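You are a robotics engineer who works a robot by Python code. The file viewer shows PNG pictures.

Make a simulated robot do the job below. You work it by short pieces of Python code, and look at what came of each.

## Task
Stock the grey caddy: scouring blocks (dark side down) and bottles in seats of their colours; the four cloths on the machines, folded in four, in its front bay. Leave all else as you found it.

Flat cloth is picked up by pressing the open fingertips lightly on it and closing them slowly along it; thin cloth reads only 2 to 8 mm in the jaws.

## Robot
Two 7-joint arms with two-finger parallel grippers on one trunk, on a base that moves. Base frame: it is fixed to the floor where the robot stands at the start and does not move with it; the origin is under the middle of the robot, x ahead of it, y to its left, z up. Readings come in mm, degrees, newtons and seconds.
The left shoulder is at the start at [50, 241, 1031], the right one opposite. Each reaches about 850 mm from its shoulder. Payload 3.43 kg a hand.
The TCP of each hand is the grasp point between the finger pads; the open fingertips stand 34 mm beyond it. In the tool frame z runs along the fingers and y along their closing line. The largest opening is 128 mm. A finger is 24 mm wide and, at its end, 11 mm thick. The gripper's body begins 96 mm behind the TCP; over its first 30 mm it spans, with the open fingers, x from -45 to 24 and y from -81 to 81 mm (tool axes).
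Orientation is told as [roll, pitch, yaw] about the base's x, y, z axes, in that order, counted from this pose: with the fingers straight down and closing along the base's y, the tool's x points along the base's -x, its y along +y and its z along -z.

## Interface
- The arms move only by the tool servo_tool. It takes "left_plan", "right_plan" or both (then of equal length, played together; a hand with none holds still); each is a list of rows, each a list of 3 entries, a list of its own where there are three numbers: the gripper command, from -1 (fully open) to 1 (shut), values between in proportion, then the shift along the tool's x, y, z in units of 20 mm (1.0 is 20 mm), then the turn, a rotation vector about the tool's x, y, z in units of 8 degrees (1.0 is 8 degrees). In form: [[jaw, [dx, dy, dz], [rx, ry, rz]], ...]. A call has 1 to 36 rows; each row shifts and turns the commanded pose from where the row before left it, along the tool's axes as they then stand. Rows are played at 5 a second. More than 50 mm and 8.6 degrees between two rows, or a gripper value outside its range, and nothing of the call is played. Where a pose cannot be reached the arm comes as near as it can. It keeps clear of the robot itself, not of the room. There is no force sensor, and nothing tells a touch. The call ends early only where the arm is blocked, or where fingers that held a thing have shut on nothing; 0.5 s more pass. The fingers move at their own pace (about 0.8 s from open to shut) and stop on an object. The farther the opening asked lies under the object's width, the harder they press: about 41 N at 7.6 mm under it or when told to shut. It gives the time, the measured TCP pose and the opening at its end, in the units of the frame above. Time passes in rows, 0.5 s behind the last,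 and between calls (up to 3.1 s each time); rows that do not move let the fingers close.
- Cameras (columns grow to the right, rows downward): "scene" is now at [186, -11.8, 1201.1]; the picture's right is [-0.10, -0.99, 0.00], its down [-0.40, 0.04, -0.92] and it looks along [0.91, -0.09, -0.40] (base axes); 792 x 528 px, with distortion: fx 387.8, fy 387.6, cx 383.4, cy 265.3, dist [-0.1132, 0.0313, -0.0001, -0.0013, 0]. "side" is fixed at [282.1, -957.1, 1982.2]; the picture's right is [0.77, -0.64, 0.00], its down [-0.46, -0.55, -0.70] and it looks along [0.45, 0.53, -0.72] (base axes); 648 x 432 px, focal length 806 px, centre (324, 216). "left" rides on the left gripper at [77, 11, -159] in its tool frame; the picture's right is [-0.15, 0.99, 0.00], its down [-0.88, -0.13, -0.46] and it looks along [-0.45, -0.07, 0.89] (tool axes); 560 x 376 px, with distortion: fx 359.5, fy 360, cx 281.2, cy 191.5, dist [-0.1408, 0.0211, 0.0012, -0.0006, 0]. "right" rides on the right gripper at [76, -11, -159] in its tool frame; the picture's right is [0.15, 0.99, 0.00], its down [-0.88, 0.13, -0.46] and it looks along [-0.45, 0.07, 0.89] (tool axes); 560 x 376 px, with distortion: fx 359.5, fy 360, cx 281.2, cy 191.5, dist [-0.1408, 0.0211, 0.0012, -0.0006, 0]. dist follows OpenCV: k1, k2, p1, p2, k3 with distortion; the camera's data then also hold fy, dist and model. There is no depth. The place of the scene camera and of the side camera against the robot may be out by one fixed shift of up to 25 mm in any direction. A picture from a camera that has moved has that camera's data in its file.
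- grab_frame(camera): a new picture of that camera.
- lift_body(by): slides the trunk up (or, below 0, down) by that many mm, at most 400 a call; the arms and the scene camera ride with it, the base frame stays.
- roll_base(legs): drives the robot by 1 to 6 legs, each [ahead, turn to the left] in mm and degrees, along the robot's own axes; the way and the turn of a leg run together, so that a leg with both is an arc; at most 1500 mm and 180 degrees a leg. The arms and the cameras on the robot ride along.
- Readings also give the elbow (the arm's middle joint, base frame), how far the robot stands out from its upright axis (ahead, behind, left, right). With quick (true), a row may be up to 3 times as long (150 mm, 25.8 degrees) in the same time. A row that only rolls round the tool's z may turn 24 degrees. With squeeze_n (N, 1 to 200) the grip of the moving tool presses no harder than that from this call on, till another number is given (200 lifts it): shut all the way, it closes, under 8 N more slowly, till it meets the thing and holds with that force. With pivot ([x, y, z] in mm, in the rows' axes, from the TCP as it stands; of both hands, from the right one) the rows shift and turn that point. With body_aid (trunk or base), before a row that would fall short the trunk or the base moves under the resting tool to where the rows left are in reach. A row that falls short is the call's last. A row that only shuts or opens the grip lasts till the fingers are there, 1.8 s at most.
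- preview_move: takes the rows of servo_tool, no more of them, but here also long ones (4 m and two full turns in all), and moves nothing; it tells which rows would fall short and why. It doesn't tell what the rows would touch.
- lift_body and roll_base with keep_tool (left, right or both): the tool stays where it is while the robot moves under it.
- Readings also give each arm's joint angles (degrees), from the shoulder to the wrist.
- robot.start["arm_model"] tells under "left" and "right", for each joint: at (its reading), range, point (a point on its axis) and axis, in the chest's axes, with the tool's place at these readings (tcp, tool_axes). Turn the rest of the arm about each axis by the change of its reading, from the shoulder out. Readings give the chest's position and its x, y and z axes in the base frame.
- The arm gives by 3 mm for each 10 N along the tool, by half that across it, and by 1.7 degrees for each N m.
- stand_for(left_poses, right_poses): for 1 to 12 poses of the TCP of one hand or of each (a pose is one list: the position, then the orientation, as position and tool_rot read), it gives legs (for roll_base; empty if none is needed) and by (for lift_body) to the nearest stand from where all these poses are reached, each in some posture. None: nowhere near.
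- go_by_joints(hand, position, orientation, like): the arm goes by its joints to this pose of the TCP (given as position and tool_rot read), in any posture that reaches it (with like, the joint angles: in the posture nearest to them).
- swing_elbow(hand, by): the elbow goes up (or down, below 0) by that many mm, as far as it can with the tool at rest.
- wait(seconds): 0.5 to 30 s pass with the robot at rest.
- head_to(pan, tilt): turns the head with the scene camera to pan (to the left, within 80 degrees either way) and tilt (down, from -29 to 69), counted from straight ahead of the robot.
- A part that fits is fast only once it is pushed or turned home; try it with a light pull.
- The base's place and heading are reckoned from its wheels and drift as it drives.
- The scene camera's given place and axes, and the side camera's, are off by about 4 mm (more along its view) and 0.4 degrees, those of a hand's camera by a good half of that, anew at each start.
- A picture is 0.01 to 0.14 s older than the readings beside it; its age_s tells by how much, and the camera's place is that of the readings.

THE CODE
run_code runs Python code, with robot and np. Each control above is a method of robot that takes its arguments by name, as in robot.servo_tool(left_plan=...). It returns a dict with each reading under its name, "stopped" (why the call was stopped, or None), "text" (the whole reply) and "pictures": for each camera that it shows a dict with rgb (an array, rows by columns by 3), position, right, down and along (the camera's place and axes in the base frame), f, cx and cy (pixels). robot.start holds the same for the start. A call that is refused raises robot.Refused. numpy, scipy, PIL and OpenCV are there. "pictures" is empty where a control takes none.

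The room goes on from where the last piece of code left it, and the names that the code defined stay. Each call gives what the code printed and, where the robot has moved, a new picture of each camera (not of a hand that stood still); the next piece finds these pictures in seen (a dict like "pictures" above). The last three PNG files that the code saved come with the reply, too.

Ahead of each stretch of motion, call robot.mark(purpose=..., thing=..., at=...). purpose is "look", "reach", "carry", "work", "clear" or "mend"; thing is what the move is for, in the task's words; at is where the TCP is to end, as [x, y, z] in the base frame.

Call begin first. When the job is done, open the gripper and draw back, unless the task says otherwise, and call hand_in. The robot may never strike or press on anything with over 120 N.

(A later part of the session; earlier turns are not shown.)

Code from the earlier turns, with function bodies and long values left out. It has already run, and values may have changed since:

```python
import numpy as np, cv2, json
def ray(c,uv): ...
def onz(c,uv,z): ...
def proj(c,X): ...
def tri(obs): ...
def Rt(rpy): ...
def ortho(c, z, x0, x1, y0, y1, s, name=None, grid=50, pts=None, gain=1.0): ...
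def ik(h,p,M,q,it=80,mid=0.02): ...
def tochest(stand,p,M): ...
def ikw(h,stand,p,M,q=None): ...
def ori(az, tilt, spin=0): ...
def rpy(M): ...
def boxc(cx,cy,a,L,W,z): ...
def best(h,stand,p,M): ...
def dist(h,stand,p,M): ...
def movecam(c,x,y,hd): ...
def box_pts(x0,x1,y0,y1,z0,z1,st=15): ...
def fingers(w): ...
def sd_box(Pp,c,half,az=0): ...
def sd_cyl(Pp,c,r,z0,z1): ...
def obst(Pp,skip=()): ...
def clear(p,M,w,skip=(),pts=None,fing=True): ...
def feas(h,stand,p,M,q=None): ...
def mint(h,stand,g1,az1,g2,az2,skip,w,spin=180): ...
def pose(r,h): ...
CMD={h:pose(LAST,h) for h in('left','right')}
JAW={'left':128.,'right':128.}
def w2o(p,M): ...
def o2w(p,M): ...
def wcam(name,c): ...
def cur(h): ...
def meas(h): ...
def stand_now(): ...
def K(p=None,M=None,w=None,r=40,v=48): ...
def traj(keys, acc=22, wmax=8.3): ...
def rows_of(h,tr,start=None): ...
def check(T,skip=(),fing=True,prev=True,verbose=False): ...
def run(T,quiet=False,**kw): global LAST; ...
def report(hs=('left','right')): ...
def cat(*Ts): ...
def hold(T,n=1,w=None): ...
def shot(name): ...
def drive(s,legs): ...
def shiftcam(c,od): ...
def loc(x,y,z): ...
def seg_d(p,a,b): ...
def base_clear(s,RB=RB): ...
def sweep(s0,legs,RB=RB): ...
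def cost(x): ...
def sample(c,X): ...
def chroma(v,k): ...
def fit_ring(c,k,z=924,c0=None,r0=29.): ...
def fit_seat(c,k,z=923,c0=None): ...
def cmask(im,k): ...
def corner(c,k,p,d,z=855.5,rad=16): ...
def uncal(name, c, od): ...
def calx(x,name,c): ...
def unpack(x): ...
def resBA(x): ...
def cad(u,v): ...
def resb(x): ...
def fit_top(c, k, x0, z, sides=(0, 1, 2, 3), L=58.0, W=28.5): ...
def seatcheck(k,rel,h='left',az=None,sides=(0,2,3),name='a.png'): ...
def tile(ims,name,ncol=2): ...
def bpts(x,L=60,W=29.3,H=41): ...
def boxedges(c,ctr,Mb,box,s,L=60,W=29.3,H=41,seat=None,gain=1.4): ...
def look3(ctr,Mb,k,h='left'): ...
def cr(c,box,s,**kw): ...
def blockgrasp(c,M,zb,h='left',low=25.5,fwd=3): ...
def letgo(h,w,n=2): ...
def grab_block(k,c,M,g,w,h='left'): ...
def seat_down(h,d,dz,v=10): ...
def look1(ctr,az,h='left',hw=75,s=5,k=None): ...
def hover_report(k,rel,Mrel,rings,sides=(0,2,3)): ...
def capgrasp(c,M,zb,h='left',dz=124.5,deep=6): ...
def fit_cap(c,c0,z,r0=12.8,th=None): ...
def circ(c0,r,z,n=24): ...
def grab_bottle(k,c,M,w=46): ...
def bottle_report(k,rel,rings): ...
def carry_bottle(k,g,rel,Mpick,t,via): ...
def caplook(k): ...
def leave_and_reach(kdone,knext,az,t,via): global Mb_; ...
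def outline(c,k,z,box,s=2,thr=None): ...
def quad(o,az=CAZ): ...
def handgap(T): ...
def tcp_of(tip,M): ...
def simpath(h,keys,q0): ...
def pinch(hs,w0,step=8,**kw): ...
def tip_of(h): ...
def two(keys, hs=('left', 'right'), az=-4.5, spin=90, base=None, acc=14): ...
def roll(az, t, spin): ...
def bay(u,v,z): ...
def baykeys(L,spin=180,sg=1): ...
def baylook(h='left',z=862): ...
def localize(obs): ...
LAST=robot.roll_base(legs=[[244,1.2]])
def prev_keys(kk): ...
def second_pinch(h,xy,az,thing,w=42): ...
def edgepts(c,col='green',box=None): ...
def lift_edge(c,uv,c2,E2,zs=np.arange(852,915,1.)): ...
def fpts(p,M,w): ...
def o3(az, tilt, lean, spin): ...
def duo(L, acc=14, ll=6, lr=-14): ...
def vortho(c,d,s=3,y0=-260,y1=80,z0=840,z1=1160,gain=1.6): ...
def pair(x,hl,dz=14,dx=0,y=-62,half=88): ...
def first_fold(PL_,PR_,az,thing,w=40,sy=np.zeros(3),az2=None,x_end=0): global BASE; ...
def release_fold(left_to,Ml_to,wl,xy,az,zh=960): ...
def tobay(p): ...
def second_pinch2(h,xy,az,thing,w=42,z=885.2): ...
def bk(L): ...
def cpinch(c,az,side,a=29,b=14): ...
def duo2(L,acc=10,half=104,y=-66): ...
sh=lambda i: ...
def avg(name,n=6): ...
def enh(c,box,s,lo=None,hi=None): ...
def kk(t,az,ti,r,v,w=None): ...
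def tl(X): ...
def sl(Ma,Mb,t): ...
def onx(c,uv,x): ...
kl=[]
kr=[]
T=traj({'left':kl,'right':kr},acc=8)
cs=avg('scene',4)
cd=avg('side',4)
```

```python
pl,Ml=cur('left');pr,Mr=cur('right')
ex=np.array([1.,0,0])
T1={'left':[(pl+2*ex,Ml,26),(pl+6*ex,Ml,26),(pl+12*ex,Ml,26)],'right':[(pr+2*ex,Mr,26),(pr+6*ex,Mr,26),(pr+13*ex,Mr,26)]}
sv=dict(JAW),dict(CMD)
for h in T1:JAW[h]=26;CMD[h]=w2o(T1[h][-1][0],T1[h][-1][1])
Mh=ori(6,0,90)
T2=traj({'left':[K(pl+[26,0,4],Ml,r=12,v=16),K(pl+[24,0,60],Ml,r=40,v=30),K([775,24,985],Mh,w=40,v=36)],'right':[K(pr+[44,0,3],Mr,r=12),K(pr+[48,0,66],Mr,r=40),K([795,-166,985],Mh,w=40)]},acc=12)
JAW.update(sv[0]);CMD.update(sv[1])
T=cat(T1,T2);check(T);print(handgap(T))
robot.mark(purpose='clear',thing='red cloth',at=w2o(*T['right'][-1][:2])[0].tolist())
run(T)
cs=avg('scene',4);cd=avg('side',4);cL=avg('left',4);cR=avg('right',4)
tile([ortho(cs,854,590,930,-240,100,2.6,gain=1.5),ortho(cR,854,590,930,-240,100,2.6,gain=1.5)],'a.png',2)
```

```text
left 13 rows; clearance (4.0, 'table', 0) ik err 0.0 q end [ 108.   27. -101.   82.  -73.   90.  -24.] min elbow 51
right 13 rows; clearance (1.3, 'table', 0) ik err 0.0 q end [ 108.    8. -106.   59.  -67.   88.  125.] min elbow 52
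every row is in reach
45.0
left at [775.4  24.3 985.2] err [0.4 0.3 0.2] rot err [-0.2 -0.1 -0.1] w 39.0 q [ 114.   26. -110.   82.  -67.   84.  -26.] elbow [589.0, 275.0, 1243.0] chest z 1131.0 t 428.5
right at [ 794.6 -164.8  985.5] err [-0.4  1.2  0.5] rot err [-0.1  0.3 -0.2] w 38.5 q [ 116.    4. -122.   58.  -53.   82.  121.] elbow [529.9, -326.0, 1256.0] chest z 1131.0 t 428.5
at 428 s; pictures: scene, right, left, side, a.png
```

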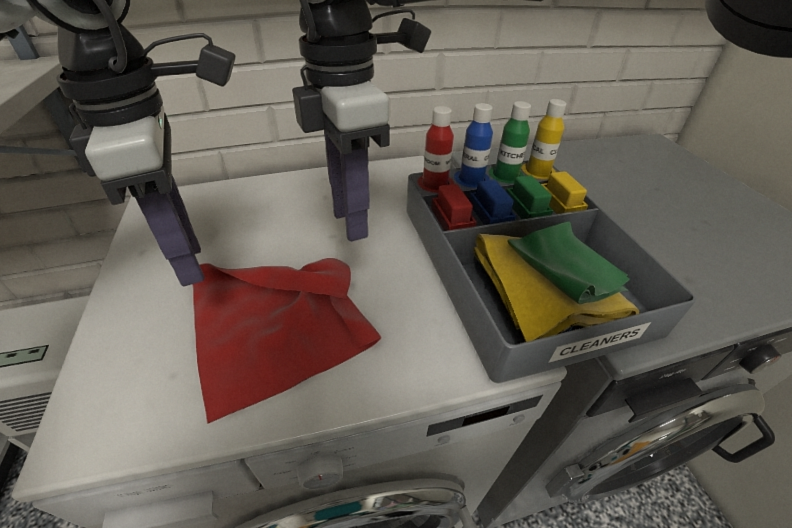

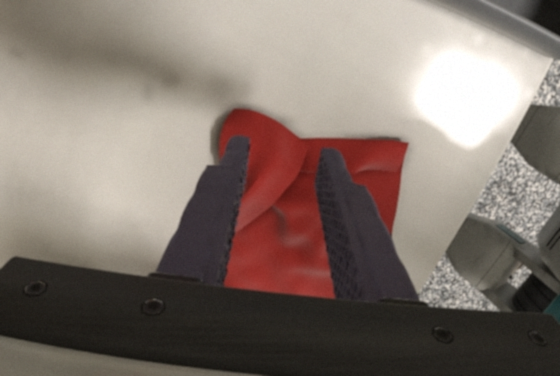

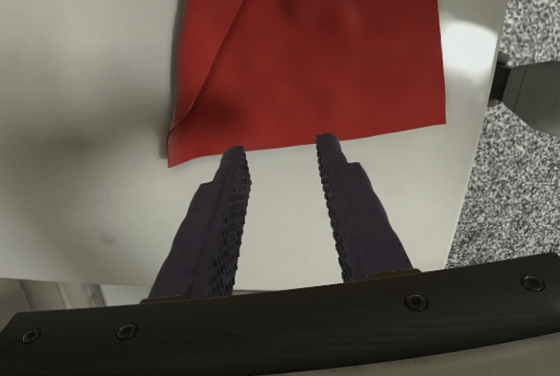

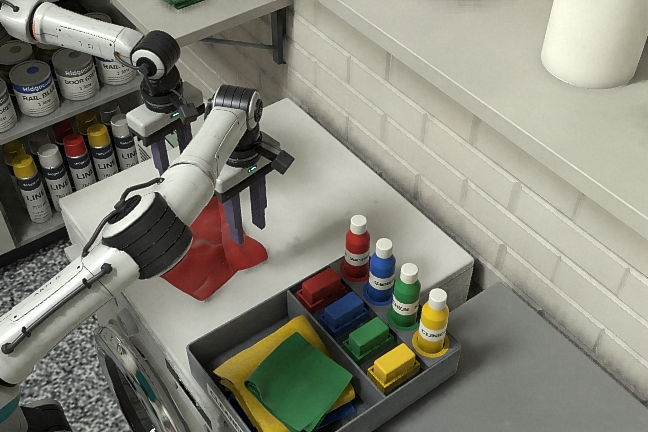

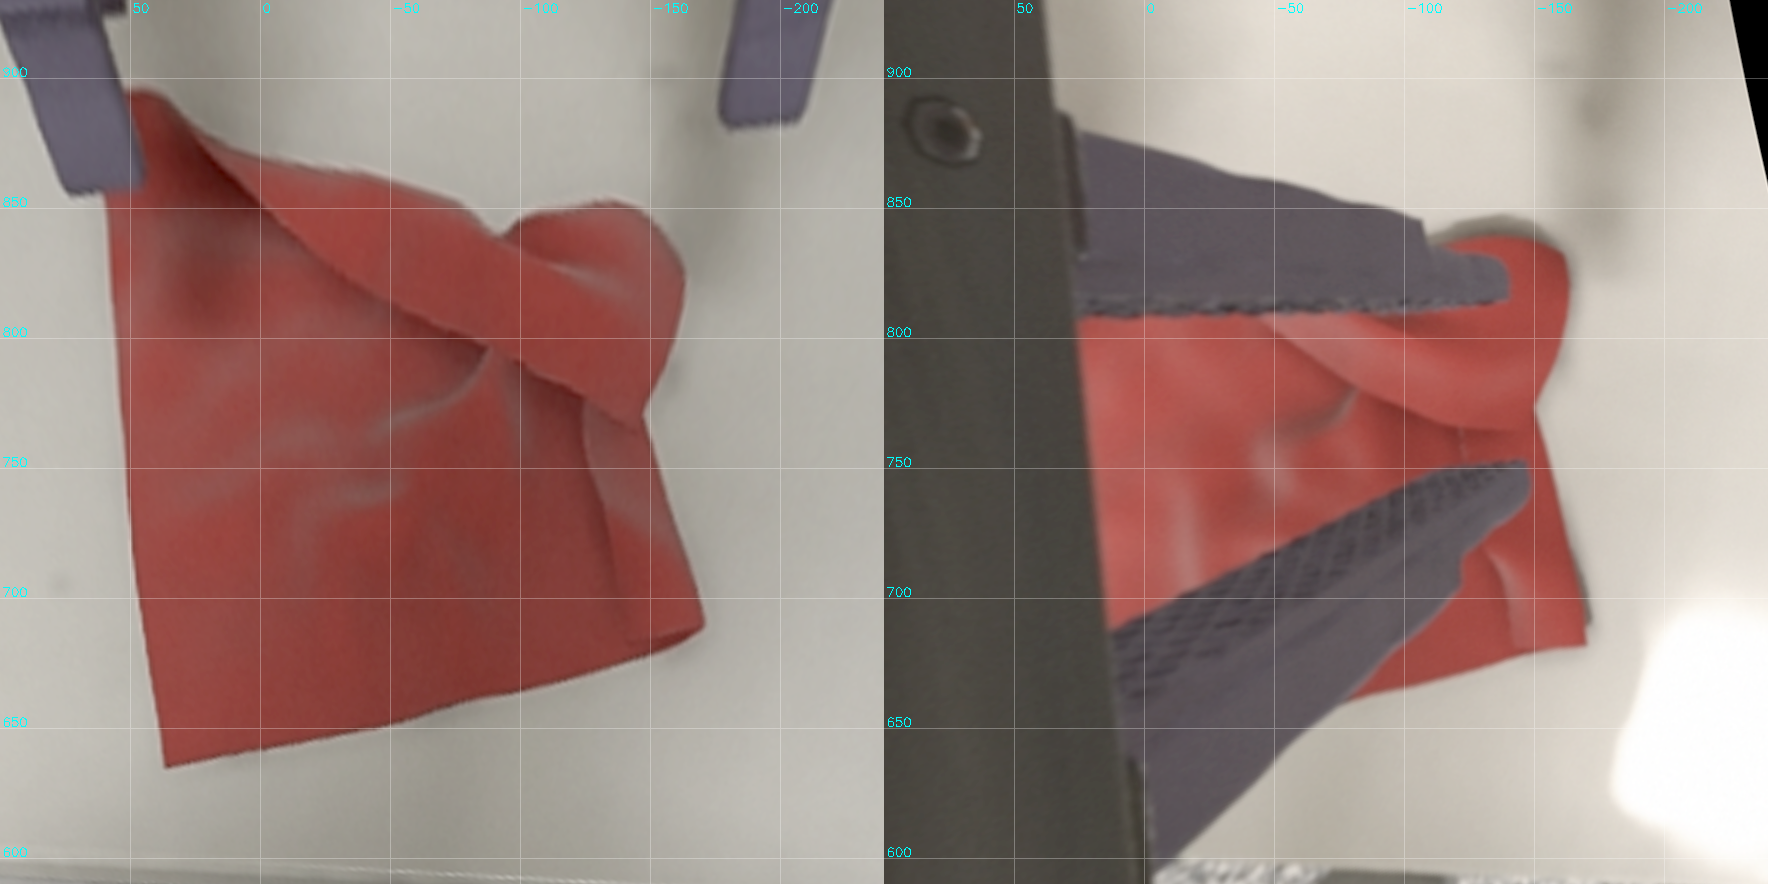

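```python
cs=avg('scene',8);cd=avg('side',8);cL=avg('left',4);cR=avg('right',6)
tile([cr(cs,(270,245,395,385),7,gain=1.7),cr(cR,(205,95,425,300),4.5,gain=1.7)],'a.png',2)
tile([cr(cd,(160,215,280,310),8,gain=1.5),cr(cL,(150,0,330,180),4.5,gain=1.9)],'b.png',2)
```

```text
at 428 s; pictures: a.png, b.png
```

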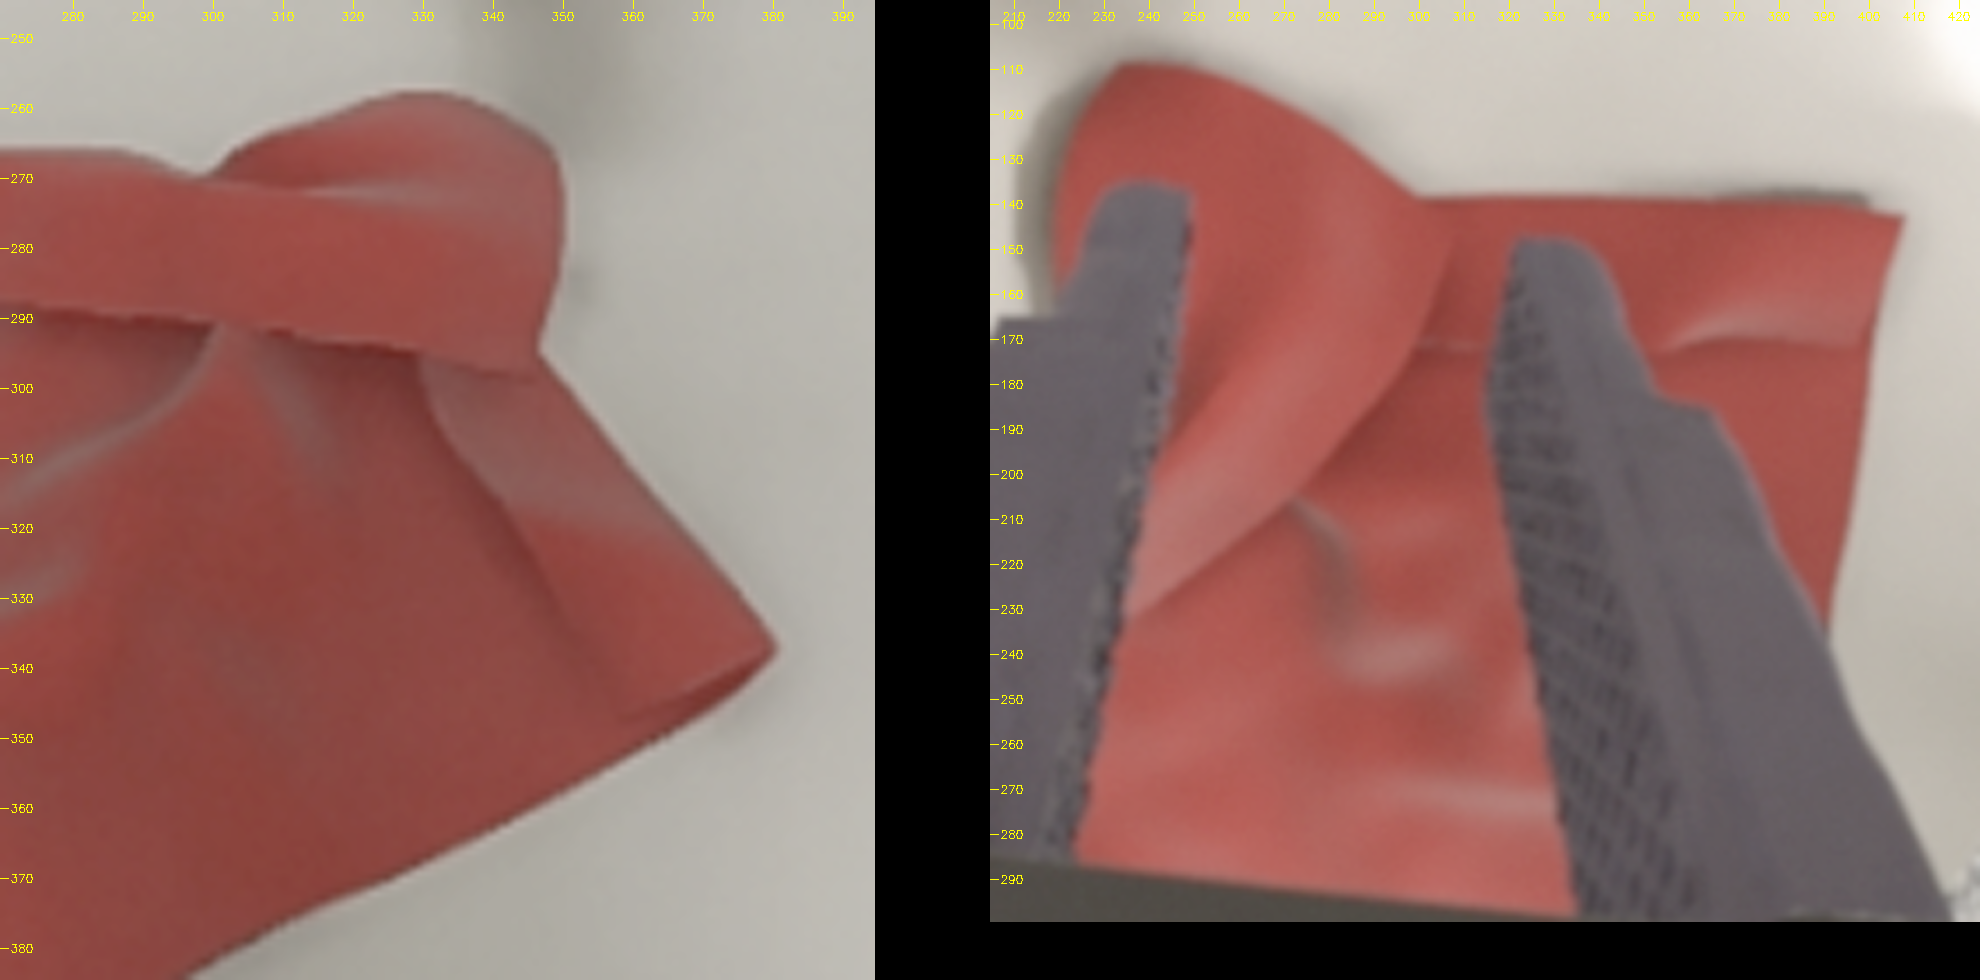

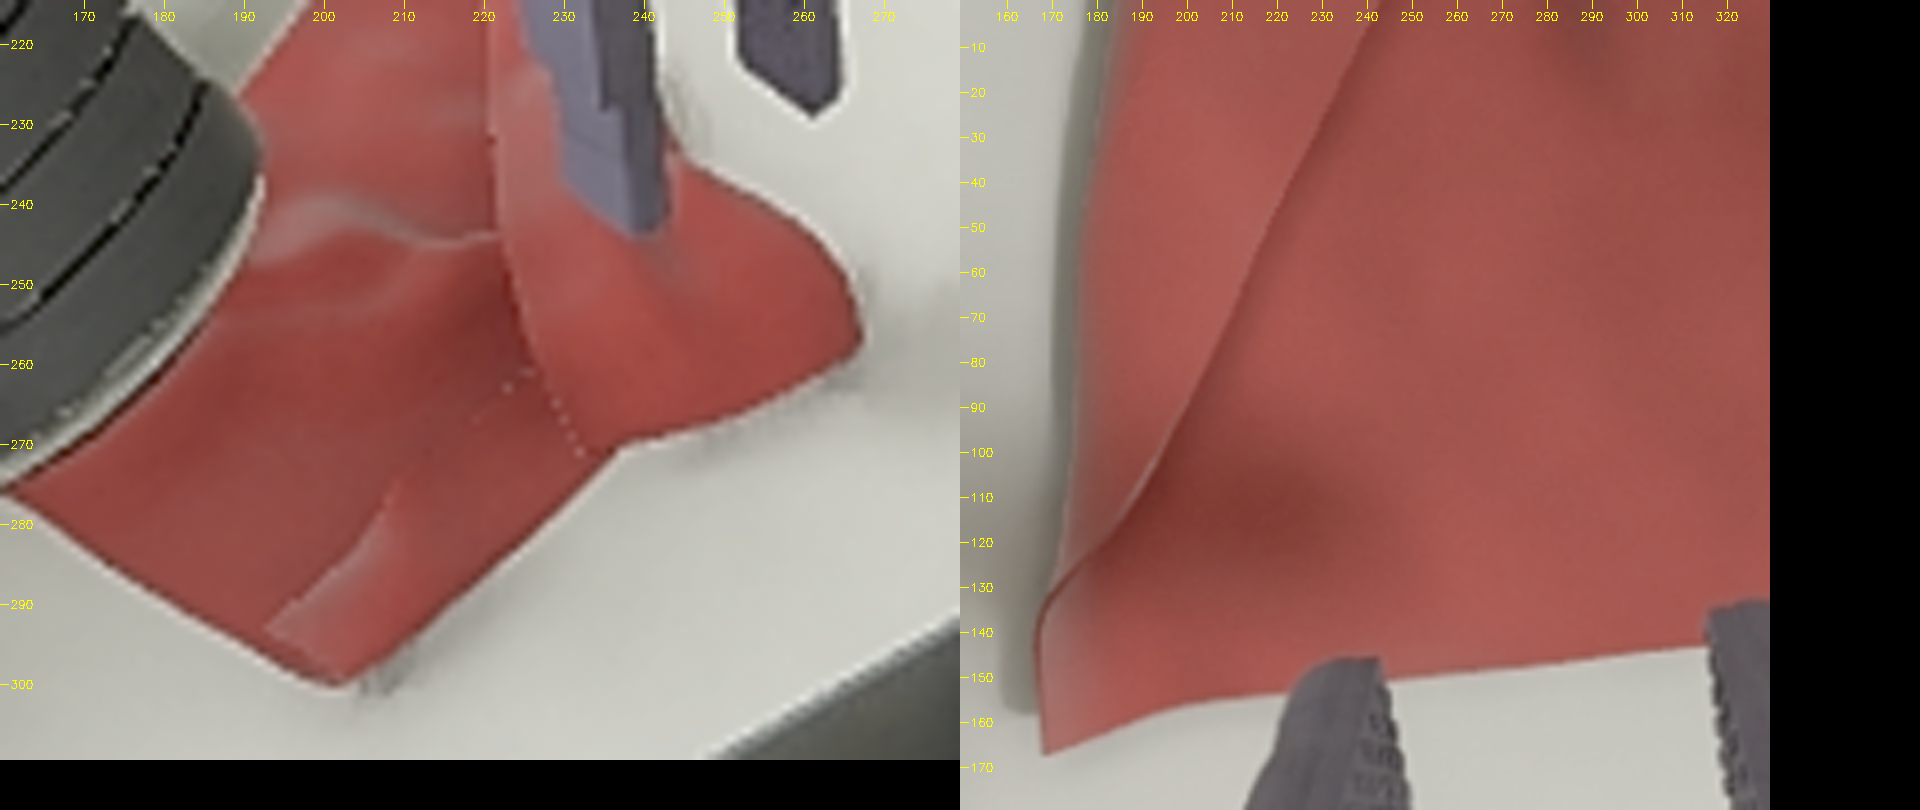

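```python
cs=avg('scene',8);cd=avg('side',10);cL=avg('left',4);cR=avg('right',8)
def line_tri(c1,pts1,c2,uv):
    # the ray of c2 against the curve seen in c1
    best=None;o=np.array(c2['position']);v=ray(c2,uv)
    Pp=np.array(pts1,float);dd=np.vstack([Pp[i]+(Pp[i+1]-Pp[i])*t for i in range(len(Pp)-1) for t in np.linspace(0,1,40)])
    for z in np.arange(848,900,.25):
        X=o+v*(z-o[2])/v[2];e=np.linalg.norm(dd-proj(c1,X),axis=1).min()
        if best is None or e<best[0]:best=(e,X)
    return best[1].round(1),round(best[0],2)
edge_s=[(329.3,295),(330.5,301),(334,307),(341,315),(348,327),(353,337),(358,347)]
print('roll free edge')
for uv in [(300,170.8),(310,172),(354,171.5),(365,169.5),(380,170),(397,171)]:print(uv,line_tri(cs,edge_s,cR,uv))
for uv in [(226,260.5),(219,267),(208,276),(202,285),(193,293)]:print('side',uv,line_tri(cs,edge_s,cd,uv))
print('D',tri([(cs,(358,347)),(cR,(397,171)),(cd,(193,293))]))
print('apex',tri([(cs,(380.5,337)),(cR,(407.5,142.5)),(cd,(203,299.5))]))
print('A',tri([(cs,(346,298.5)),(cR,(307,143)),(cd,(233.5,273))]))
print('lobe',tri([(cs,(349,267)),(cR,(234,109)),(cd,(267,258))]))
flap_s=[(210,265),(240,281),(270,288),(300,290.5),(329,294.5),(346,298.5)]
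for uv in [(305,158),(298,175),(285,192),(270,208),(250,222),(236,232)]:print('flap edge',uv,line_tri(cs,flap_s,cR,uv))
print('C',onz(cL,(446,124),853),onz(cs,(207,421),853))
tile([cr(cs,(180,250,260,300),10,gain=1.7),cr(cL,(150,60,260,180),6,gain=1.9)],'a.png',2)
```

```text
roll free edge
(300, 170.8) (array([ 766. , -123.9,  860.2]), np.float64(0.03))
(310, 172) (array([ 757.1, -124.5,  859. ]), np.float64(0.04))
(354, 171.5) (array([ 720.1, -134.5,  859. ]), np.float64(0.11))
(365, 169.5) (array([ 709.7, -137.1,  854.5]), np.float64(0.1))
(380, 170) (array([ 695.7, -139.4,  852.8]), np.float64(0.04))
(397, 171) (array([ 681.3, -143.2,  855. ]), np.float64(2.4))
side (226, 260.5) (array([ 767.8, -123.9,  861.5]), np.float64(0.06))
side (219, 267) (array([ 750.6, -126. ,  858.2]), np.float64(0.05))
side (208, 276) (array([ 722.3, -133.2,  861.5]), np.float64(0.11))
side (202, 285) (array([ 705.4, -137.9,  854. ]), np.float64(0.09))
side (193, 293) (array([ 683.8, -141.3,  852. ]), np.float64(0.67))
D (array([ 682.4, -142.3,  854.7]), [array([1.4, 0. ]), array([-1.6,  0.5]), array([-0.6, -0.2])])
apex (array([ 685.5, -170.7,  860.3]), [array([ 0.7, -0.4]), array([-1.,  1.]), array([-0.3,  0.3])])
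A (array([ 766.3, -146.5,  850. ]), [array([0.8, 0.6]), array([-0.9, -0.5]), array([-0.4, -0.6])])
lobe (array([ 831. , -161.8,  851.1]), [array([-2.3, -1.9]), array([ 1.6, -1.4]), array([-0.2,  1.5])])
flap edge (305, 158) (array([ 765. , -136.1,  859.5]), np.float64(0.11))
flap edge (298, 175) (array([ 767.6, -122.1,  866. ]), np.float64(0.37))
flap edge (285, 192) (array([ 774.5, -104.9,  868.2]), np.float64(0.26))
flap edge (270, 208) (array([783.3, -86.6, 868.5]), np.float64(0.08))
flap edge (250, 222) (array([797. , -65.2, 863.8]), np.float64(0.23))
flap edge (236, 232) (array([807.2, -49. , 860.2]), np.float64(0.35))
C [636.3  37.8 853. ] [637.5  37.1 853. ]
at 428 s; pictures: a.png
```

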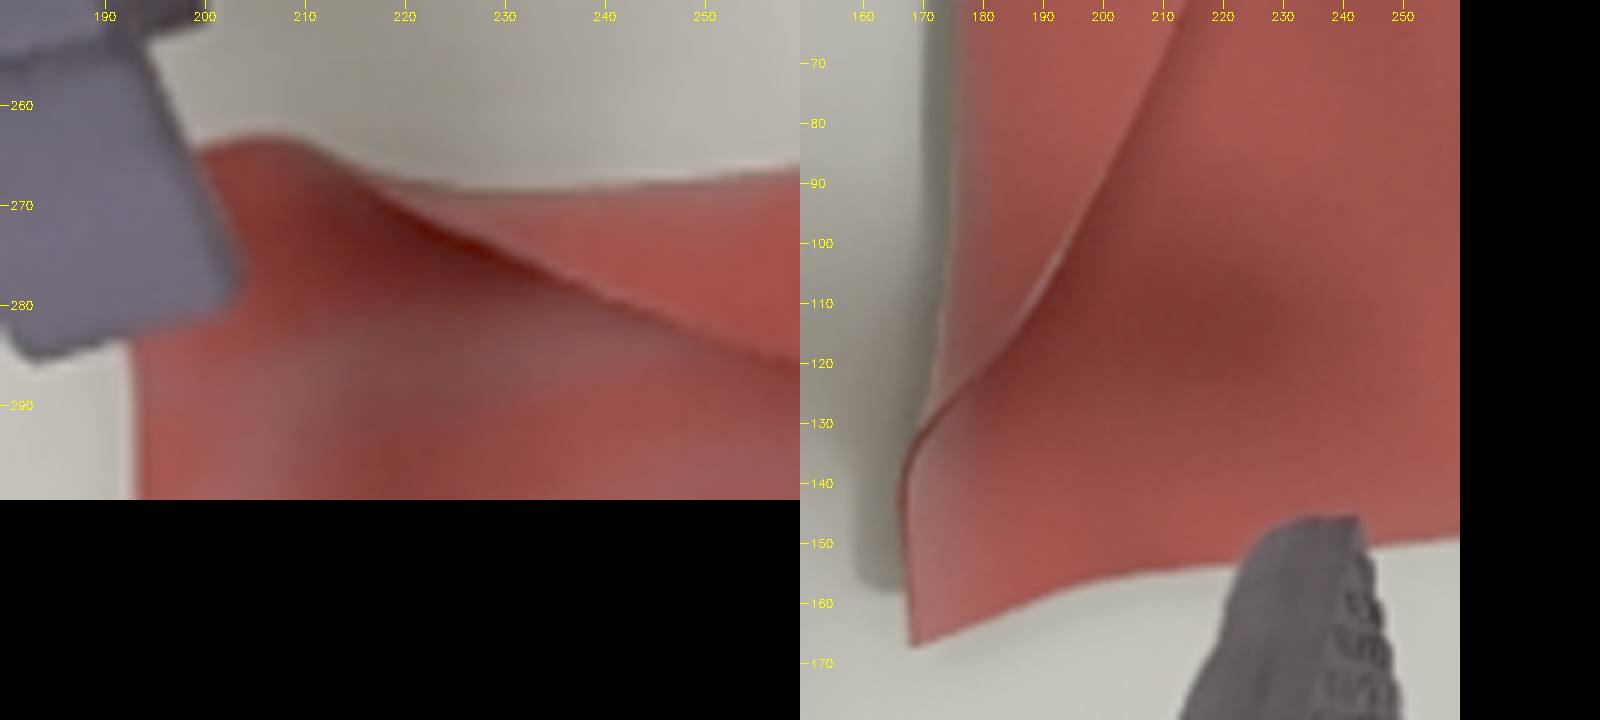

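```python
a14=np.radians(14);tt=np.array([np.cos(a14),np.sin(a14),0]);nn=np.array([np.sin(a14),-np.cos(a14),0]);H0=np.array([741.5,-156,887.2])
def hp(s,h,a=0):return H0+(s-12)*nn+a*tt+[0,0,h]
Mq=ori(14,0,90)
keys=[K(hp(-36,34),Mq,w=14,r=24,v=30),K(hp(-35,0),Mq,r=3,v=10),K(hp(-22,0),Mq,r=3,v=6),K(hp(-15,8),Mq,r=4,v=6),K(hp(-8,14),Mq,r=4,v=6),K(hp(0,15,-4),Mq,r=5,v=7),K(hp(12,8,-22),Mq,r=8,v=10),K(hp(24,2,-38),Mq,r=6,v=10),K(hp(36,1.5,-44),Mq,r=6,v=10),K(hp(38,40,-30),Mq,r=25,v=24),K([785,-140,975],ori(8,0,90),w=36,v=34)]
T=traj({'right':keys},acc=10)
check(T);T2=dict(T);T2['left']=[(*cur('left'),40)]*len(T['right']);print(handgap(T2))
```

```text
right 27 rows; clearance (1.2, 'table', 8) ik err 0.0 q end [ 106.    6. -103.   61.  -71.   88.  128.] min elbow 61
every row is in reach
2.0
at 428 s; pictures: scene, side
```

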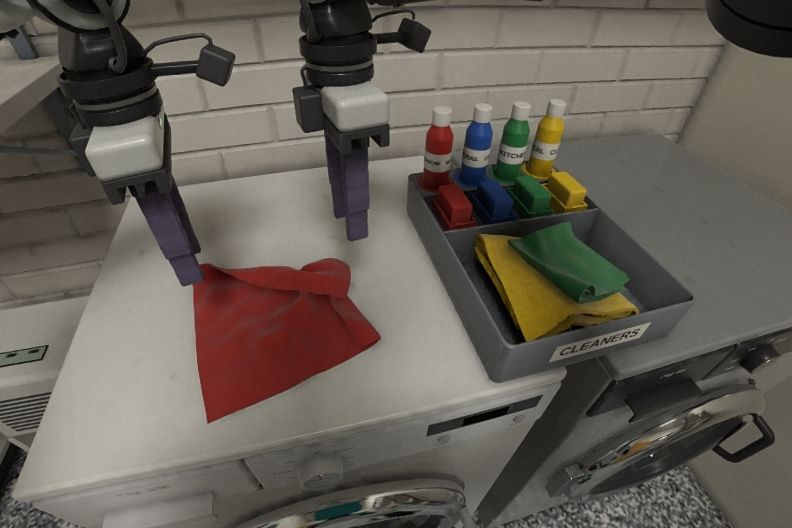

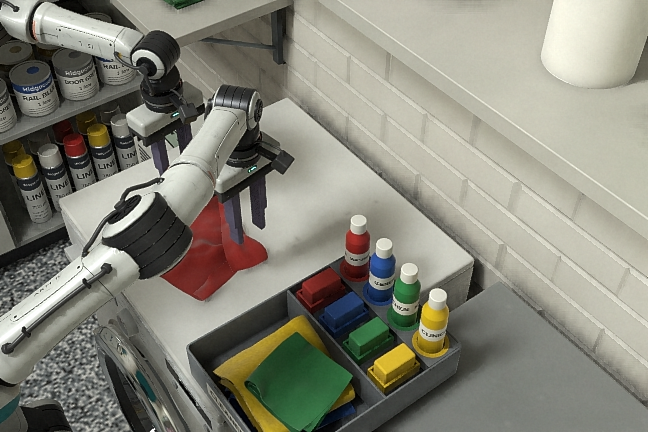

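```python
MB=ori(2,0,90);hovB=np.array([856,54,962.])
TL=traj({'left':[K([820,62,985],ori(4,0,90),w=40,r=30,v=36),K(hovB,MB,w=40,v=30)]},acc=14)['left']
T=traj({'right':keys},acc=10);n=len(T['right']);T['left']=TL+[TL[-1]]*(n-len(TL))
print(len(TL),n,handgap(T));check(T)
if handgap(T)>18:
    robot.mark(purpose='mend',thing='red cloth, turn out its rolled edge',at=w2o(hp(36,1.5,-44),Mq)[0].tolist())
    run(T)
    cs=avg('scene',4);cd=avg('side',4);cL=avg('left',4);cR=avg('right',4)
    tile([ortho(cs,854,590,930,-240,100,2.6,gain=1.5),ortho(cR,854,590,930,-240,100,2.6,gain=1.5)],'a.png',2)
```

```text
5 27 27.0
right 27 rows; clearance (1.2, 'table', 8) ik err 0.0 q end [ 106.    6. -103.   61.  -71.   88.  128.] min elbow 61
left 27 rows; clearance (76.0, 'table', 4) ik err 0.0 q end [ 103.   21. -101.   59.  -77.   90.  -45.] min elbow 59
every row is in reach
right at [ 784.6 -138.6  975.4] err [-0.4  1.4  0.4] rot err [-0.   0.3 -0.3] w 36.5 q [ 116.    2. -122.   60.  -52.   79.  122.] elbow [531.0, -314.0, 1256.0] chest z 1130.8 t 434.7
left at [856.3  54.1 962.3] err [0.3 0.1 0.3] rot err [-0.1 -0.  -0.1] w 39.0 q [ 107.   20. -110.   59.  -69.   86.  -46.] elbow [606.0, 245.0, 1210.0] chest z 1130.8 t 434.7
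at 435 s; pictures: scene, right, left, side, a.png
```

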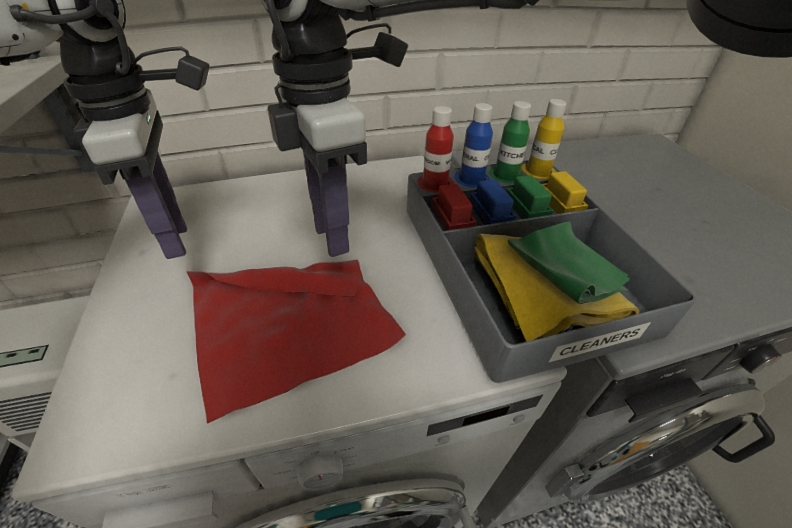

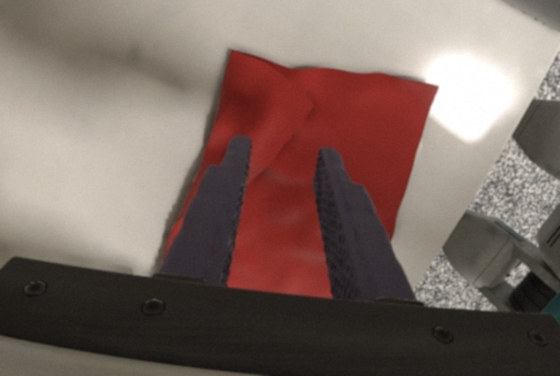

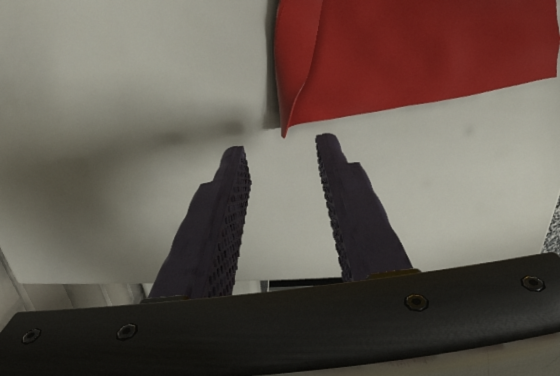

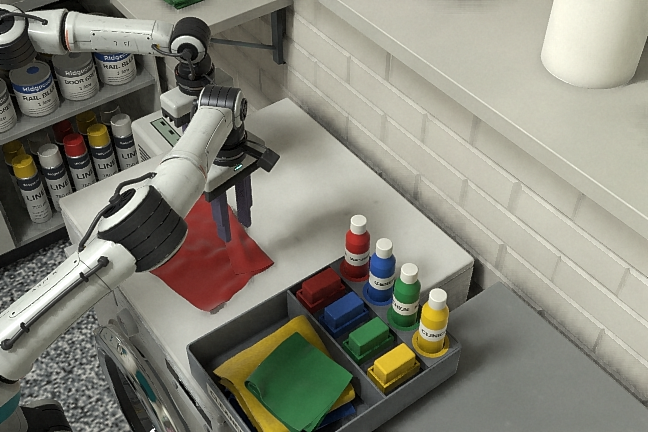

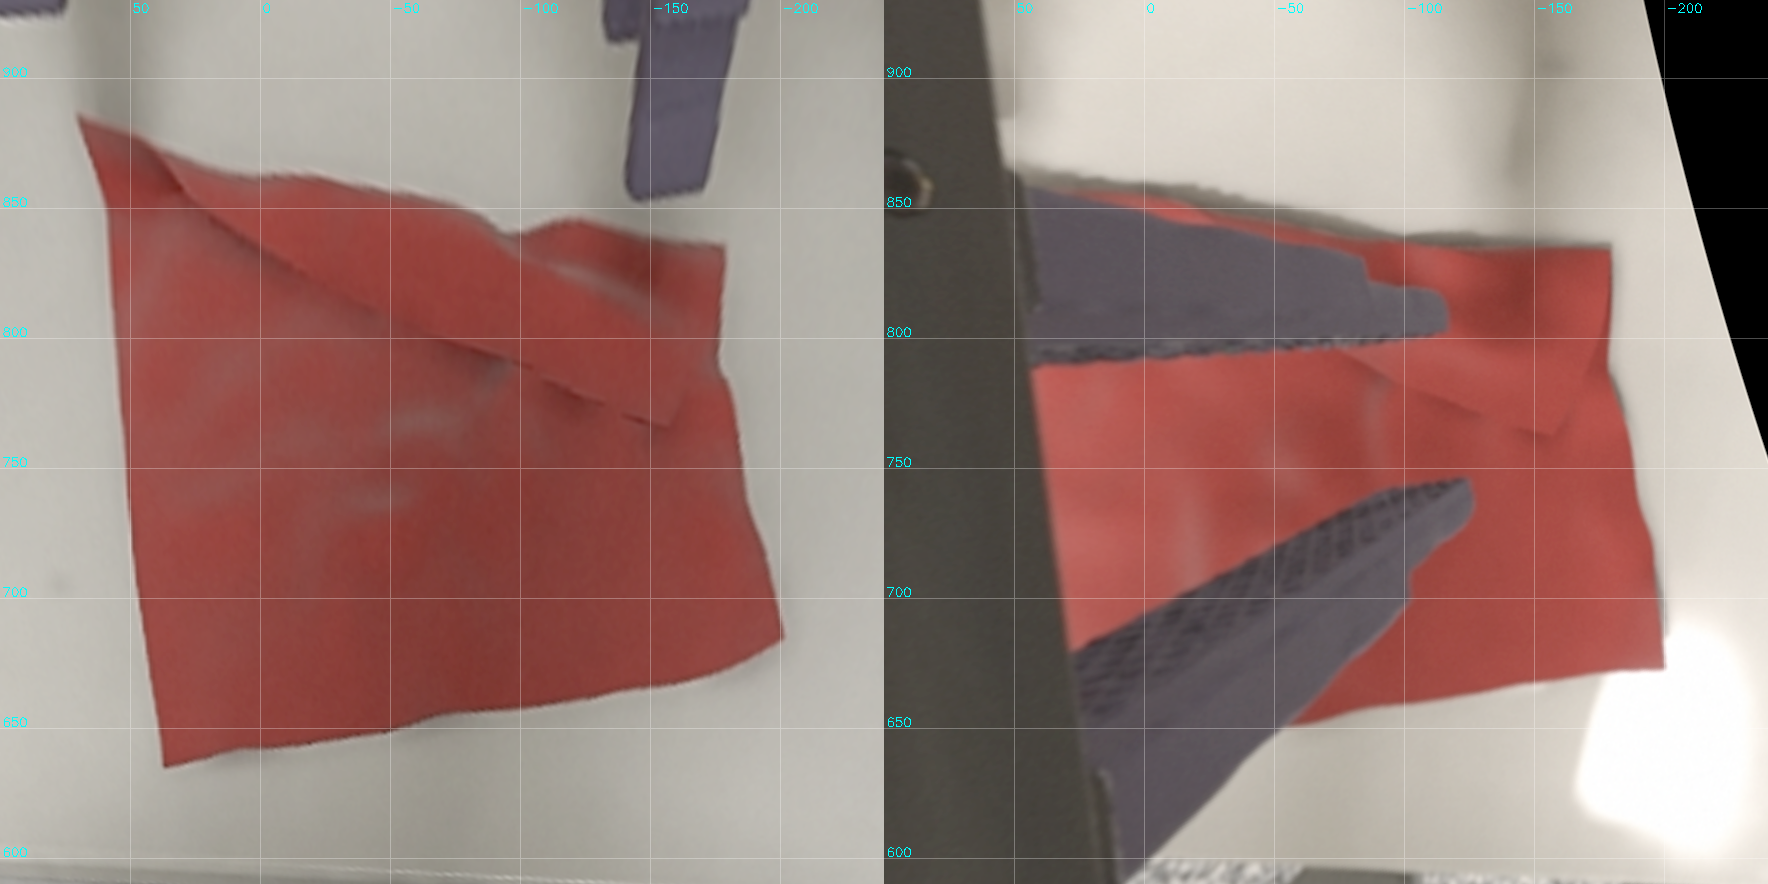

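```python
cs=avg('scene',8);cd=avg('side',8);cL=avg('left',6);cR=avg('right',6)
tile([cr(cs,(178,258,248,308),10,gain=1.7),cr(cL,(255,40,335,150),6,gain=1.9),cr(cs,(300,250,415,360),6,gain=1.7),cr(cR,(205,35,450,200),4,gain=1.9)],'a.png',2)
for nm,obs in [('B',[(cs,(187,271)),(cL,(284,138))]),('D',[(cs,(406,335)),(cR,(438,86))]),('A',[(cs,(357,297)),(cR,(315,105))]),('fold',[(cs,(358,260)),(cR,(229,49))])]:print(nm,tri(obs))
print(onz(cs,(207,421),853),onz(cR,(315,105),854.5),onz(cL,(289,125),853))
```

```text
B (array([855.9,  59.6, 878.3]), [array([-0.2,  0. ]), array([-0.1, -0.4])])
D (array([ 677. , -200.2,  862.4]), [array([ 0.6, -0. ]), array([-0.6,  0.8])])
A (array([ 761. , -158.5,  855.8]), [array([-0.9, -0.1]), array([ 0.9, -1.3])])
fold (array([ 835.5, -179.7,  852.4]), [array([-0.3, -0.1]), array([ 0.4, -0.6])])
[637.3  37.  853. ] [ 761.2 -157.   854.5] [851.7  58.4 853. ]
at 435 s; pictures: a.png
```

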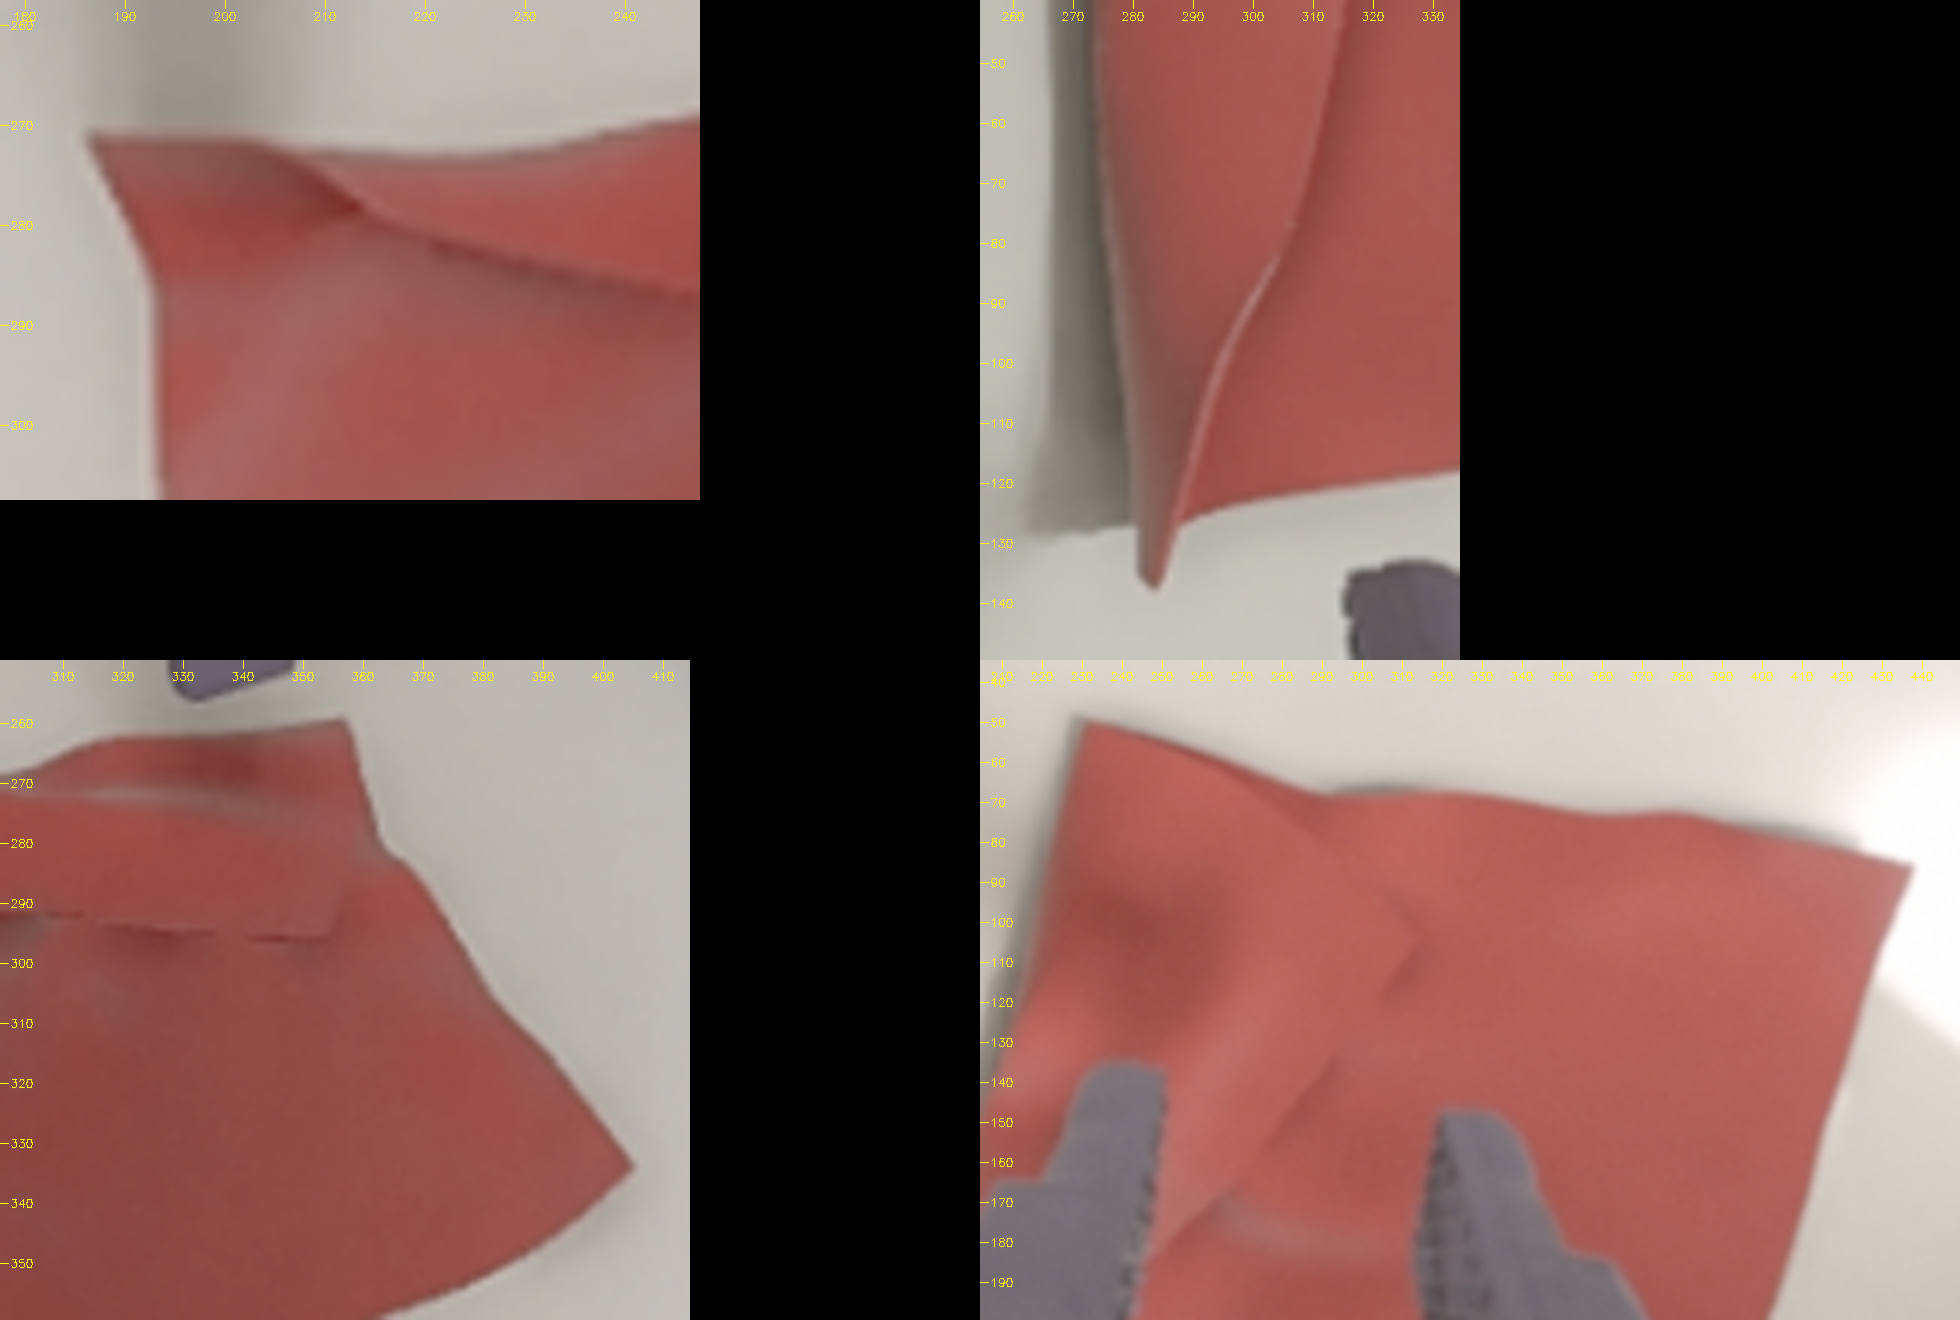

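```python
def fl(az):a=np.radians(az);return np.array([np.cos(a),np.sin(a),0]),np.array([-np.sin(a),np.cos(a),0])
f,l=fl(-18);PRa=np.array([762,-158,884.2])+25.5*f+13*l;MRa=ori(-18,0,90)
PLb=np.array([853,47,889.5]);MLb=ori(-6,0,90)
T=traj({'left':[K(PLb+[0,0,30],MLb,w=35,r=16,v=28),K(PLb,MLb,w=35,v=12)],'right':[K(PRa+[0,0,18],MRa,w=35),K(PRa,MRa,w=35)]},acc=12)
print(PRa,handgap(T));check(T)
robot.mark(purpose='reach',thing='red cloth, far corners',at=w2o(PRa,MRa)[0].tolist())
run(T)
e=[(meas(h)[0]-cur(h)[0])[2] for h in('left','right')];print(e)
c0=shot('left');c1=shot('right')
if 1.2<e[1]<4:
    robot.mark(purpose='work',thing='red cloth, first fold',at=w2o(PRa,MRa)[0].tolist())
    pinch(('left','right'),35,step=7,squeeze_n=35)
cs=avg('scene',4);cL=avg('left',3);cR=avg('right',3)
tile([cr(c0,(200,60,380,220),3,gain=1.9),cr(c1,(200,60,380,220),3,gain=1.9),cr(cL,(200,60,380,220),3,gain=1.9),cr(cR,(200,60,380,220),3,gain=1.9)],'a.png',4)
tile([cr(cs,(170,235,420,430),5,gain=1.6)],'b.png',1)
```

```text
[ 790.3 -153.5  884.2] 44.0
left 9 rows; clearance (3.5, 'table', 8) ik err 0.0 q end [  97.   21. -105.   61.  -78.   82.  -51.] min elbow 59
right 9 rows; clearance (-1.8, 'table', 8) ik err 0.0 q end [ 103.    6. -116.   63.  -66.   75.  152.] min elbow 61
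every row is in reach
left at [853.5  47.3 889.9] err [0.5 0.3 0.4] rot err [0.  0.  0.1] w 36.0 q [ 101.   20. -113.   60.  -71.   78.  -52.] elbow [613.0, 242.0, 1179.0] chest z 1130.6 t 437.5
right at [ 790.3 -152.6  886.6] err [0.1 1.  2.4] rot err [-0.2 -0.2  0. ] w 33.8 q [ 109.    1. -129.   62.  -52.   68.  148.] elbow [544.0, -315.0, 1222.0] chest z 1130.6 t 437.5
[np.float64(0.39999999999997726), np.float64(2.3999999999999773)]
left at [853.1  47.3 890.2] err [0.1 0.3 0.7] rot err [-0.1 -0.1  0.2] w 1.8 q [ 101.   20. -113.   61.  -71.   78.  -52.] elbow [613.0, 243.0, 1180.0] chest z 1130.5 t 439.6
right at [ 790.5 -152.3  886.8] err [0.3 1.3 2.6] rot err [ 0.1 -0.1  0. ] w 2.0 q [ 109.    2. -129.   62.  -52.   68.  147.] elbow [544.0, -316.0, 1222.0] chest z 1130.5 t 439.6
at 440 s; pictures: scene, right, left, side, b.png
```

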